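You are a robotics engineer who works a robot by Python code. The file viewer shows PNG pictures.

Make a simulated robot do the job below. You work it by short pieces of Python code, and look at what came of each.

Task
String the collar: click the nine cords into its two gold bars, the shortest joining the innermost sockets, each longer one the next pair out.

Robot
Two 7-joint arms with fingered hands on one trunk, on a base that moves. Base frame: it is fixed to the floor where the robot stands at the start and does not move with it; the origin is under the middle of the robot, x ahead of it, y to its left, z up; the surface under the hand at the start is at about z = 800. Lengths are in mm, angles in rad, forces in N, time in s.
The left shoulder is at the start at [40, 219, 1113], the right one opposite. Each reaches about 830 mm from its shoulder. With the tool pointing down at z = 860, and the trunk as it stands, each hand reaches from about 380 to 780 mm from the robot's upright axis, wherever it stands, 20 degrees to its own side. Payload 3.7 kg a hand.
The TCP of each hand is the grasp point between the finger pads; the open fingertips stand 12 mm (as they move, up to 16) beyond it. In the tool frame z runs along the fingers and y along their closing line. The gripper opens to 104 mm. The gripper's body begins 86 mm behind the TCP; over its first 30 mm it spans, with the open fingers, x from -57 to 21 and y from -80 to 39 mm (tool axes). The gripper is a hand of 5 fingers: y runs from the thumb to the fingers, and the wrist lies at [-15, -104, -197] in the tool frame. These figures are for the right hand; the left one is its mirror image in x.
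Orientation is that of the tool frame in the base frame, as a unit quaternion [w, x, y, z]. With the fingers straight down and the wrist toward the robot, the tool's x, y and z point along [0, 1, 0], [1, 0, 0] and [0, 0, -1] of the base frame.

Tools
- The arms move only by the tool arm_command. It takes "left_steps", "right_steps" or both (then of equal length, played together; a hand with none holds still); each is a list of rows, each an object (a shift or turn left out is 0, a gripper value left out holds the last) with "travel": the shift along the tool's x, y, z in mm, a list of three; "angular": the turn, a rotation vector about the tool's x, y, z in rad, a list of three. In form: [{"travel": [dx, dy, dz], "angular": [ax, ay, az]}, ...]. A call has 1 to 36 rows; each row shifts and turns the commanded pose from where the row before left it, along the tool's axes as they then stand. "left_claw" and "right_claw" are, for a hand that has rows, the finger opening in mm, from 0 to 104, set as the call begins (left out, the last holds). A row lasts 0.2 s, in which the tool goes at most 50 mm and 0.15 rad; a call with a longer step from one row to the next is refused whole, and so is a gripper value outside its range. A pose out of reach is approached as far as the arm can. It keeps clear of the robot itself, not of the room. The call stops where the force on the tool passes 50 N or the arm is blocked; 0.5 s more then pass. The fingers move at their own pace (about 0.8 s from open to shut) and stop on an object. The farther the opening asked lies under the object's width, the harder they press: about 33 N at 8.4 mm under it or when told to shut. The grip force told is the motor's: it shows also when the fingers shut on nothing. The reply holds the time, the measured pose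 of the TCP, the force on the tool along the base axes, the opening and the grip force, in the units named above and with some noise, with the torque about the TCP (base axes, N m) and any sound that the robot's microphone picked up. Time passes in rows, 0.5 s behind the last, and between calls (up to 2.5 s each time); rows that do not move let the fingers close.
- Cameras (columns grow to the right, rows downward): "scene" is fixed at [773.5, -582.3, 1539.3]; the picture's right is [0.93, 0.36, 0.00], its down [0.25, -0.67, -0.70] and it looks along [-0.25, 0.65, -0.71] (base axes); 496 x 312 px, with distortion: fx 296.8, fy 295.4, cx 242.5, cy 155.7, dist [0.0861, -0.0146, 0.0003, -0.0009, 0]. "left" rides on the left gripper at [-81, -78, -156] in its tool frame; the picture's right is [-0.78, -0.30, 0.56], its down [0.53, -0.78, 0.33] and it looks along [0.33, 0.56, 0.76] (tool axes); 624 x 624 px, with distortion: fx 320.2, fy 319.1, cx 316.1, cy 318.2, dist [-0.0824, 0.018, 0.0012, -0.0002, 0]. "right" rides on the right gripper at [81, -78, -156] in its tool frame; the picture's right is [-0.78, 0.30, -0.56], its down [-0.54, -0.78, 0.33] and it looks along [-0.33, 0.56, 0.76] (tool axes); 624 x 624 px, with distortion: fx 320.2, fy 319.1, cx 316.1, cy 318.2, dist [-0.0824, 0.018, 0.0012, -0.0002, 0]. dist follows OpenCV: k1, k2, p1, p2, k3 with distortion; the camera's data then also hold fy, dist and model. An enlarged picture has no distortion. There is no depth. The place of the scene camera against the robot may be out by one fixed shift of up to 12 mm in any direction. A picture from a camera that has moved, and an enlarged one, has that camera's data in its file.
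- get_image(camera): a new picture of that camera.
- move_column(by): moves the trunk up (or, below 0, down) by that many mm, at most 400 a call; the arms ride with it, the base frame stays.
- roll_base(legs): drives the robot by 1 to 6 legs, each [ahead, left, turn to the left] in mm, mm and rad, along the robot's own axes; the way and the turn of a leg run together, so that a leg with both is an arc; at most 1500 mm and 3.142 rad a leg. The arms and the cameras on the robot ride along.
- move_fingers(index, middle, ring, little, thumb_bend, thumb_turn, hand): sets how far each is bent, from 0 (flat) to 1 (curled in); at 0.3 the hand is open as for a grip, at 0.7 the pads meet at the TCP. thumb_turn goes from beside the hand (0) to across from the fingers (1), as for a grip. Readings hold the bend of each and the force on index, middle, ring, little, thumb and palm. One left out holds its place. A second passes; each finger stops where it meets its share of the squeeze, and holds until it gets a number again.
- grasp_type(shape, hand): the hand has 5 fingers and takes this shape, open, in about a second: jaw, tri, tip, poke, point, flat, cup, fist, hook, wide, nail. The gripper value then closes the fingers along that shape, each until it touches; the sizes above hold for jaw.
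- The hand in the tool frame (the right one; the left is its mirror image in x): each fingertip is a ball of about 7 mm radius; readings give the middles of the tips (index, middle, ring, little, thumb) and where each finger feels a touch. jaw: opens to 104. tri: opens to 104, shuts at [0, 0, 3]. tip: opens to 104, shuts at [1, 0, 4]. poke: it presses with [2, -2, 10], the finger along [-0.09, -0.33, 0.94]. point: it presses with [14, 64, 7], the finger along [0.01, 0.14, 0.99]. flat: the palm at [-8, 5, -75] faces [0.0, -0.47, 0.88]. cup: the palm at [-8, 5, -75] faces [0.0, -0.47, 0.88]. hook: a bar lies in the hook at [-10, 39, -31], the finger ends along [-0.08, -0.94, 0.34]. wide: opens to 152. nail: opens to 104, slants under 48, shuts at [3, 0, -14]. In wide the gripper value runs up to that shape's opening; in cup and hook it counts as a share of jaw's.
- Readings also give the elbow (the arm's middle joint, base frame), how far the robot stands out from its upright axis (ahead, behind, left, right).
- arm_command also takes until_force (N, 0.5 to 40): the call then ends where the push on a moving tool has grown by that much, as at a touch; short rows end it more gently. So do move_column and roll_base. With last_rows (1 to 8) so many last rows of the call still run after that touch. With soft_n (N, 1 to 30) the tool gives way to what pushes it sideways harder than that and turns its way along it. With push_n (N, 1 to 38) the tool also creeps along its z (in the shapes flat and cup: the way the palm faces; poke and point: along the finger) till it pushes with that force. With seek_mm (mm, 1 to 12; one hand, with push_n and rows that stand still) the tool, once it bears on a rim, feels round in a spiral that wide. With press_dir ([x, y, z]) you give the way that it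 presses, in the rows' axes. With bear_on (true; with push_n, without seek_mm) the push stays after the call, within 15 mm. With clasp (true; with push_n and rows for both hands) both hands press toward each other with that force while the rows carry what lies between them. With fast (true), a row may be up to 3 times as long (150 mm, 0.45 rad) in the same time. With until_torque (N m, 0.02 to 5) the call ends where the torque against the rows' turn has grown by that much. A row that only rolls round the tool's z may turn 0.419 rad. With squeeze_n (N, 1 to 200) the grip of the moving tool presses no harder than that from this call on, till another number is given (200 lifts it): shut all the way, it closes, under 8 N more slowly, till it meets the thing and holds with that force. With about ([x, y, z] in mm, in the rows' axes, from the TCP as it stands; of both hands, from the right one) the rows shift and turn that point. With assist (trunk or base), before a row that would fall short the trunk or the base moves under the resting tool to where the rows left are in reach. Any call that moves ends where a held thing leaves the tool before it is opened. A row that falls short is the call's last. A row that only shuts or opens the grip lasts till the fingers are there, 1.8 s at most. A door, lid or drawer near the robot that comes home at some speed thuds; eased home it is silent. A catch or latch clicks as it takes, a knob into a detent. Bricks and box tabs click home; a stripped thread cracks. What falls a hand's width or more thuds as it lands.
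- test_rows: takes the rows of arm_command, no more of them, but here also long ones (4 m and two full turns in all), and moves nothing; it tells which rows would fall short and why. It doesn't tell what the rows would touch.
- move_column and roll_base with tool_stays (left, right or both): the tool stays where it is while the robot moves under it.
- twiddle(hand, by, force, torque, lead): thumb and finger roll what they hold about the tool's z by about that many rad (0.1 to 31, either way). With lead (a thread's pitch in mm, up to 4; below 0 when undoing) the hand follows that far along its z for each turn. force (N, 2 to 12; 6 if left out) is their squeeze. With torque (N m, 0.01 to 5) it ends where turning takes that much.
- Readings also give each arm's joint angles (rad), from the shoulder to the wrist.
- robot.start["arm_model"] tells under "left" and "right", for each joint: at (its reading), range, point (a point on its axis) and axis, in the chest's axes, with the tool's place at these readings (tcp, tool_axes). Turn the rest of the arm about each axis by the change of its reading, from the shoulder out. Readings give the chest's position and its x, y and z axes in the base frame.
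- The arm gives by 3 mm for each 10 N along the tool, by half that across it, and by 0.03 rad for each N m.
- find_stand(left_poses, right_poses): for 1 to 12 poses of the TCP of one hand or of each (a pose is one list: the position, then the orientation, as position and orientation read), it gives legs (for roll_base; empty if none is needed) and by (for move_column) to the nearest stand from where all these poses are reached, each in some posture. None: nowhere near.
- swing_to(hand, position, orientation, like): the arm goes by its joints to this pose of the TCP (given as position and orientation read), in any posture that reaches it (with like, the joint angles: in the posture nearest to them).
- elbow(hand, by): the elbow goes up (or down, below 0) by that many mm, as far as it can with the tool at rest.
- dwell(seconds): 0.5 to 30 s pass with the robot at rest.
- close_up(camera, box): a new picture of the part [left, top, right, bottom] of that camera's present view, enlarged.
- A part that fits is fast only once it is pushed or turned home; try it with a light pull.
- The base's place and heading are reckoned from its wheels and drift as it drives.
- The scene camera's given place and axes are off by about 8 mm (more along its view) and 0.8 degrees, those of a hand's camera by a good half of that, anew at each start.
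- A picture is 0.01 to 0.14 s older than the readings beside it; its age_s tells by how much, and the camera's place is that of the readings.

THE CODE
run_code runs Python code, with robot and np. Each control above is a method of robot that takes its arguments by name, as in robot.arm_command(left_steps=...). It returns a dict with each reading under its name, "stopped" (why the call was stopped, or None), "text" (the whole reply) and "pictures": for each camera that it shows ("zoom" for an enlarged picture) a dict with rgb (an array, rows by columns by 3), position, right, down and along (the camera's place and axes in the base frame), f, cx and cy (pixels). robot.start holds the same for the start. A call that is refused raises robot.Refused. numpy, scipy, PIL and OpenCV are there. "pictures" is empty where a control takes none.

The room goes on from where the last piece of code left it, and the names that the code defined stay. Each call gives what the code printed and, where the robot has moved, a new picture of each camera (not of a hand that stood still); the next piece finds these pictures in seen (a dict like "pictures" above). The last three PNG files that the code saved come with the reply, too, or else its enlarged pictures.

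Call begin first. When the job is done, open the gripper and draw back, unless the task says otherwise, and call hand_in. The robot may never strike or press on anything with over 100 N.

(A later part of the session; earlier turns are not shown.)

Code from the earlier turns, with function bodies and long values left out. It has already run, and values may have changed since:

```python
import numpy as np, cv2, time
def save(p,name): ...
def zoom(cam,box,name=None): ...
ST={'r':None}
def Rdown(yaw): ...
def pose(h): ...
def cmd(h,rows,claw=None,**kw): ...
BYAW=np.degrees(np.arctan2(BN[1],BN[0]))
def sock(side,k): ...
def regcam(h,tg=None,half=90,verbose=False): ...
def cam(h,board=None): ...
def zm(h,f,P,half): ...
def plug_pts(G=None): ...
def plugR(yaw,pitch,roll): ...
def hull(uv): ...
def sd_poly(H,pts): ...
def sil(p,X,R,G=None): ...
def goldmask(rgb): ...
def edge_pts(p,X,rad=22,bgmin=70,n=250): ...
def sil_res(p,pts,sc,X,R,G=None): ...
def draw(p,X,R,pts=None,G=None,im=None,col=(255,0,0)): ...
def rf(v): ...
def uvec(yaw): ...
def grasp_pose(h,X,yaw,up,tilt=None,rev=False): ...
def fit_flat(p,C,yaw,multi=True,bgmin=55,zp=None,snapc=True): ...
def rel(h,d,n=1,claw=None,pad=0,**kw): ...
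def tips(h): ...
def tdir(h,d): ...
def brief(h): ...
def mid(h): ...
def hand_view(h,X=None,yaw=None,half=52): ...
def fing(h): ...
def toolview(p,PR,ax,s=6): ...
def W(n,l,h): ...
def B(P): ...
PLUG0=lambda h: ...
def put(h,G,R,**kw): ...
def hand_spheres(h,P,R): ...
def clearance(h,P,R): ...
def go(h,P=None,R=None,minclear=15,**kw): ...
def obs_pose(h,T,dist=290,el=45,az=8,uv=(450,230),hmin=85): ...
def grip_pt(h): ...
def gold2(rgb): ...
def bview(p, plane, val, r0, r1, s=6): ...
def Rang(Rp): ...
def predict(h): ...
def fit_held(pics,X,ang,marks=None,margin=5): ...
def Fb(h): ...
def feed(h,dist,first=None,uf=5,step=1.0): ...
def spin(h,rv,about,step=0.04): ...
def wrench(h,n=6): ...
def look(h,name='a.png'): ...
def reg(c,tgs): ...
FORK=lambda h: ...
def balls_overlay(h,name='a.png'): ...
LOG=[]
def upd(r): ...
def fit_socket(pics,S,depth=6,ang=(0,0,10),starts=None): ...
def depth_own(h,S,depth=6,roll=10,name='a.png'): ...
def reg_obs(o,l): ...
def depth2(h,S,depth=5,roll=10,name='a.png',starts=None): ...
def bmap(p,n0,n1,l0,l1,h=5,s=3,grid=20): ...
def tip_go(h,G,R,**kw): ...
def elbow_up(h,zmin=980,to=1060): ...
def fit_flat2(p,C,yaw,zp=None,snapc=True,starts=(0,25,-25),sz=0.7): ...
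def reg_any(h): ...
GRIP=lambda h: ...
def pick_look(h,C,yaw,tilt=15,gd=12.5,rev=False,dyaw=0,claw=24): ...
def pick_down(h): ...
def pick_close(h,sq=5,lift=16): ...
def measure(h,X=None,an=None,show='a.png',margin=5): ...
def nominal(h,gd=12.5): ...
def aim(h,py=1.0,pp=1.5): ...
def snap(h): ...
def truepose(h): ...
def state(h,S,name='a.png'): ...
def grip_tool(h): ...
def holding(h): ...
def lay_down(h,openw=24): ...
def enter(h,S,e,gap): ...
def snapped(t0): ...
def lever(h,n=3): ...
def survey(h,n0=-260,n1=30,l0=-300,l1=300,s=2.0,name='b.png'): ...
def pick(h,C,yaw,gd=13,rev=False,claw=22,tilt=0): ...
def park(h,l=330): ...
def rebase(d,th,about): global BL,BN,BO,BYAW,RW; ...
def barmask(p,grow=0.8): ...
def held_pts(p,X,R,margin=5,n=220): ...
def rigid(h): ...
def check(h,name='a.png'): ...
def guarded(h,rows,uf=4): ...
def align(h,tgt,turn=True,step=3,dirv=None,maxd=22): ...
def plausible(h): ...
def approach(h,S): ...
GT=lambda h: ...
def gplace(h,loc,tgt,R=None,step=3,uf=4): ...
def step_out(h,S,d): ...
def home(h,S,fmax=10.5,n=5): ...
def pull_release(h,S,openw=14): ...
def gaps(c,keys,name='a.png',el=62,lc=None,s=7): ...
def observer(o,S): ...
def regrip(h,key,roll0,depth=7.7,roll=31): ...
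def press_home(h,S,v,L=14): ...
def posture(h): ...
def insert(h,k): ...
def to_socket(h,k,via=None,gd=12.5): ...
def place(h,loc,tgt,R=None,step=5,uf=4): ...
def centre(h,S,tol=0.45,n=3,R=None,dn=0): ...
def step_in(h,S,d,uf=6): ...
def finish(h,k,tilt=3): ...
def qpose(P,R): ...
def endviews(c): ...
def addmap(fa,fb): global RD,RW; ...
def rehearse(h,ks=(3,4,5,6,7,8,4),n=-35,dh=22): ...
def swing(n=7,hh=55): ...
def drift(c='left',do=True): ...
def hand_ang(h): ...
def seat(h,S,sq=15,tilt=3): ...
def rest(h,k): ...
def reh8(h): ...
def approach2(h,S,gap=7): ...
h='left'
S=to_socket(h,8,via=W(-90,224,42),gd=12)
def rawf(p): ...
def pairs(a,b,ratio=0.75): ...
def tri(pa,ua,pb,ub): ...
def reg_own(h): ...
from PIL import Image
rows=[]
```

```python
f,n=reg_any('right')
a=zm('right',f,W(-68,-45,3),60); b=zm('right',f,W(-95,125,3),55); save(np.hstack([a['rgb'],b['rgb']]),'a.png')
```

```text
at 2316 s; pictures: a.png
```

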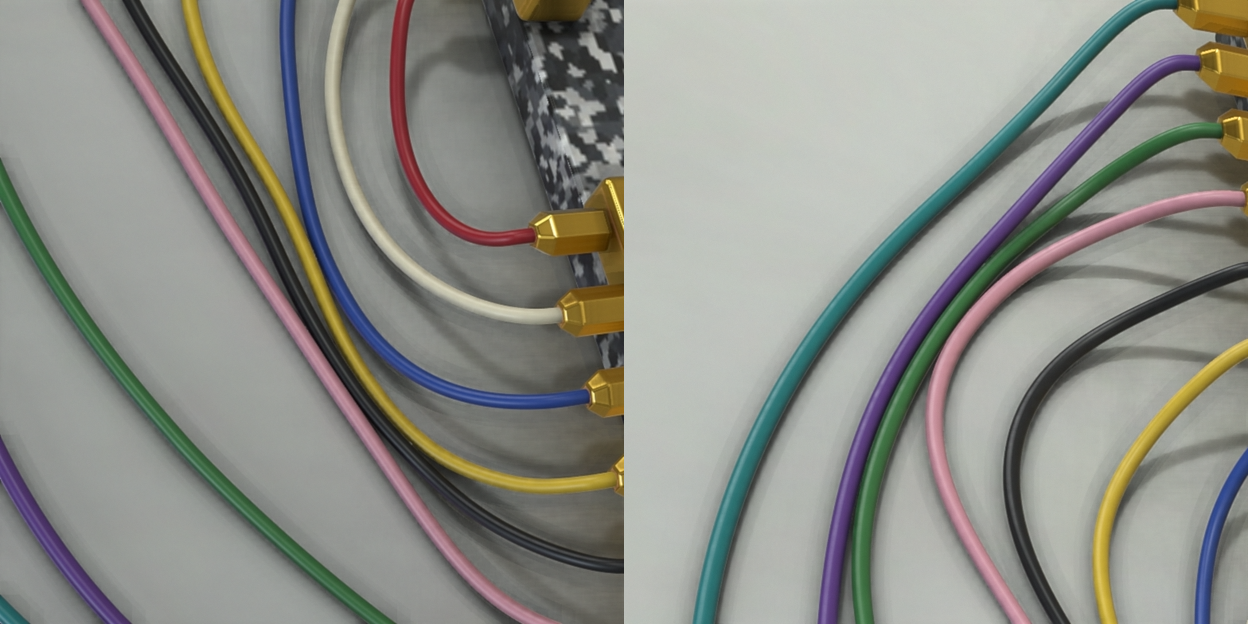

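```python
park('right'); park('left')
r=upd(robot.roll_base(legs=[[-150,0,0]])); print(r['stopped'])
for c in ('left','right'): cmd(c,[{}]*5,claw=100,squeeze_n=200)
upd(robot.dwell(seconds=5)); print(ST['r']['left_width'],ST['r']['right_width'],B(pose('left')[0]),B(pose('right')[0]),LOG[-2:])
save(zoom('scene',[190,90,390,216])['rgb'],'a.png')
```

```text
None
92.5 97.4 [-212.77  325.93  209.2 ] [-211.06 -332.86  212.5 ] [(2186.4, 'heard: snap'), (2269.5, 'heard: snap')]
at 2333 s; pictures: scene, right, left, a.png
```

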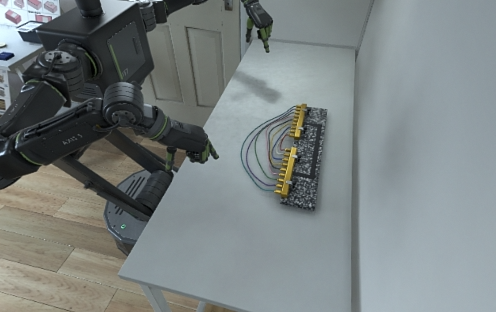

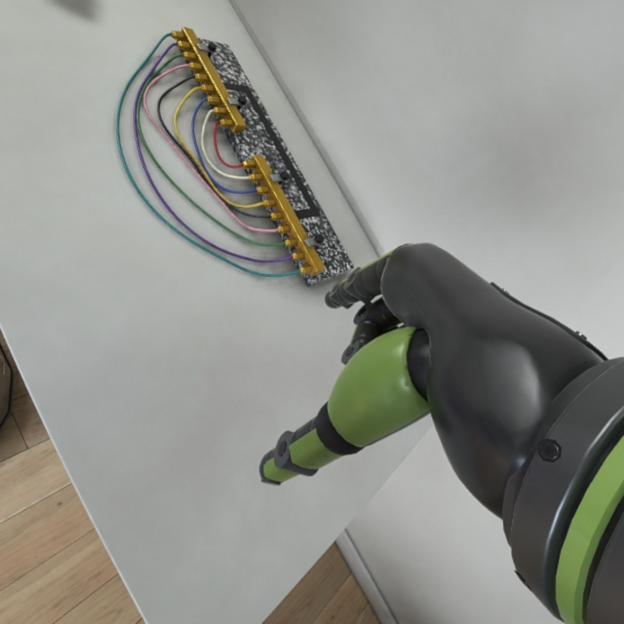

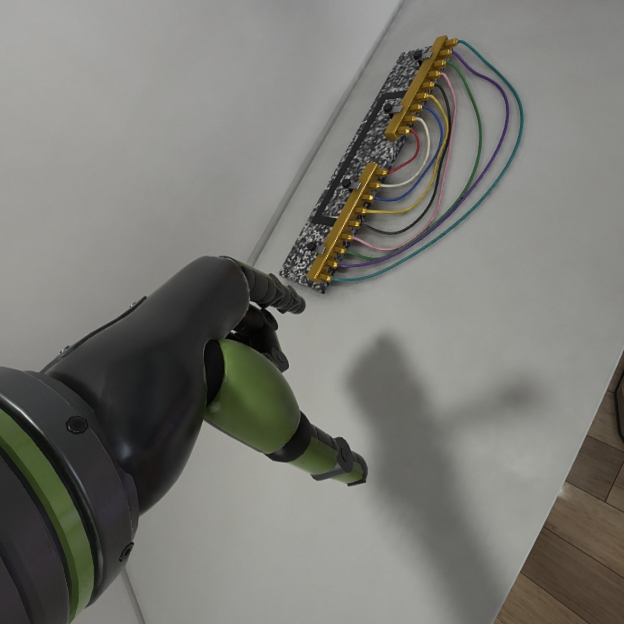

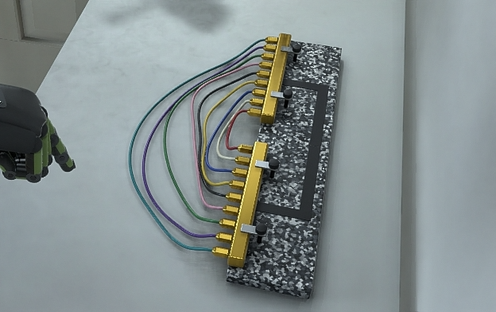

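Request:
hand_in()

```text
Handed in.
```

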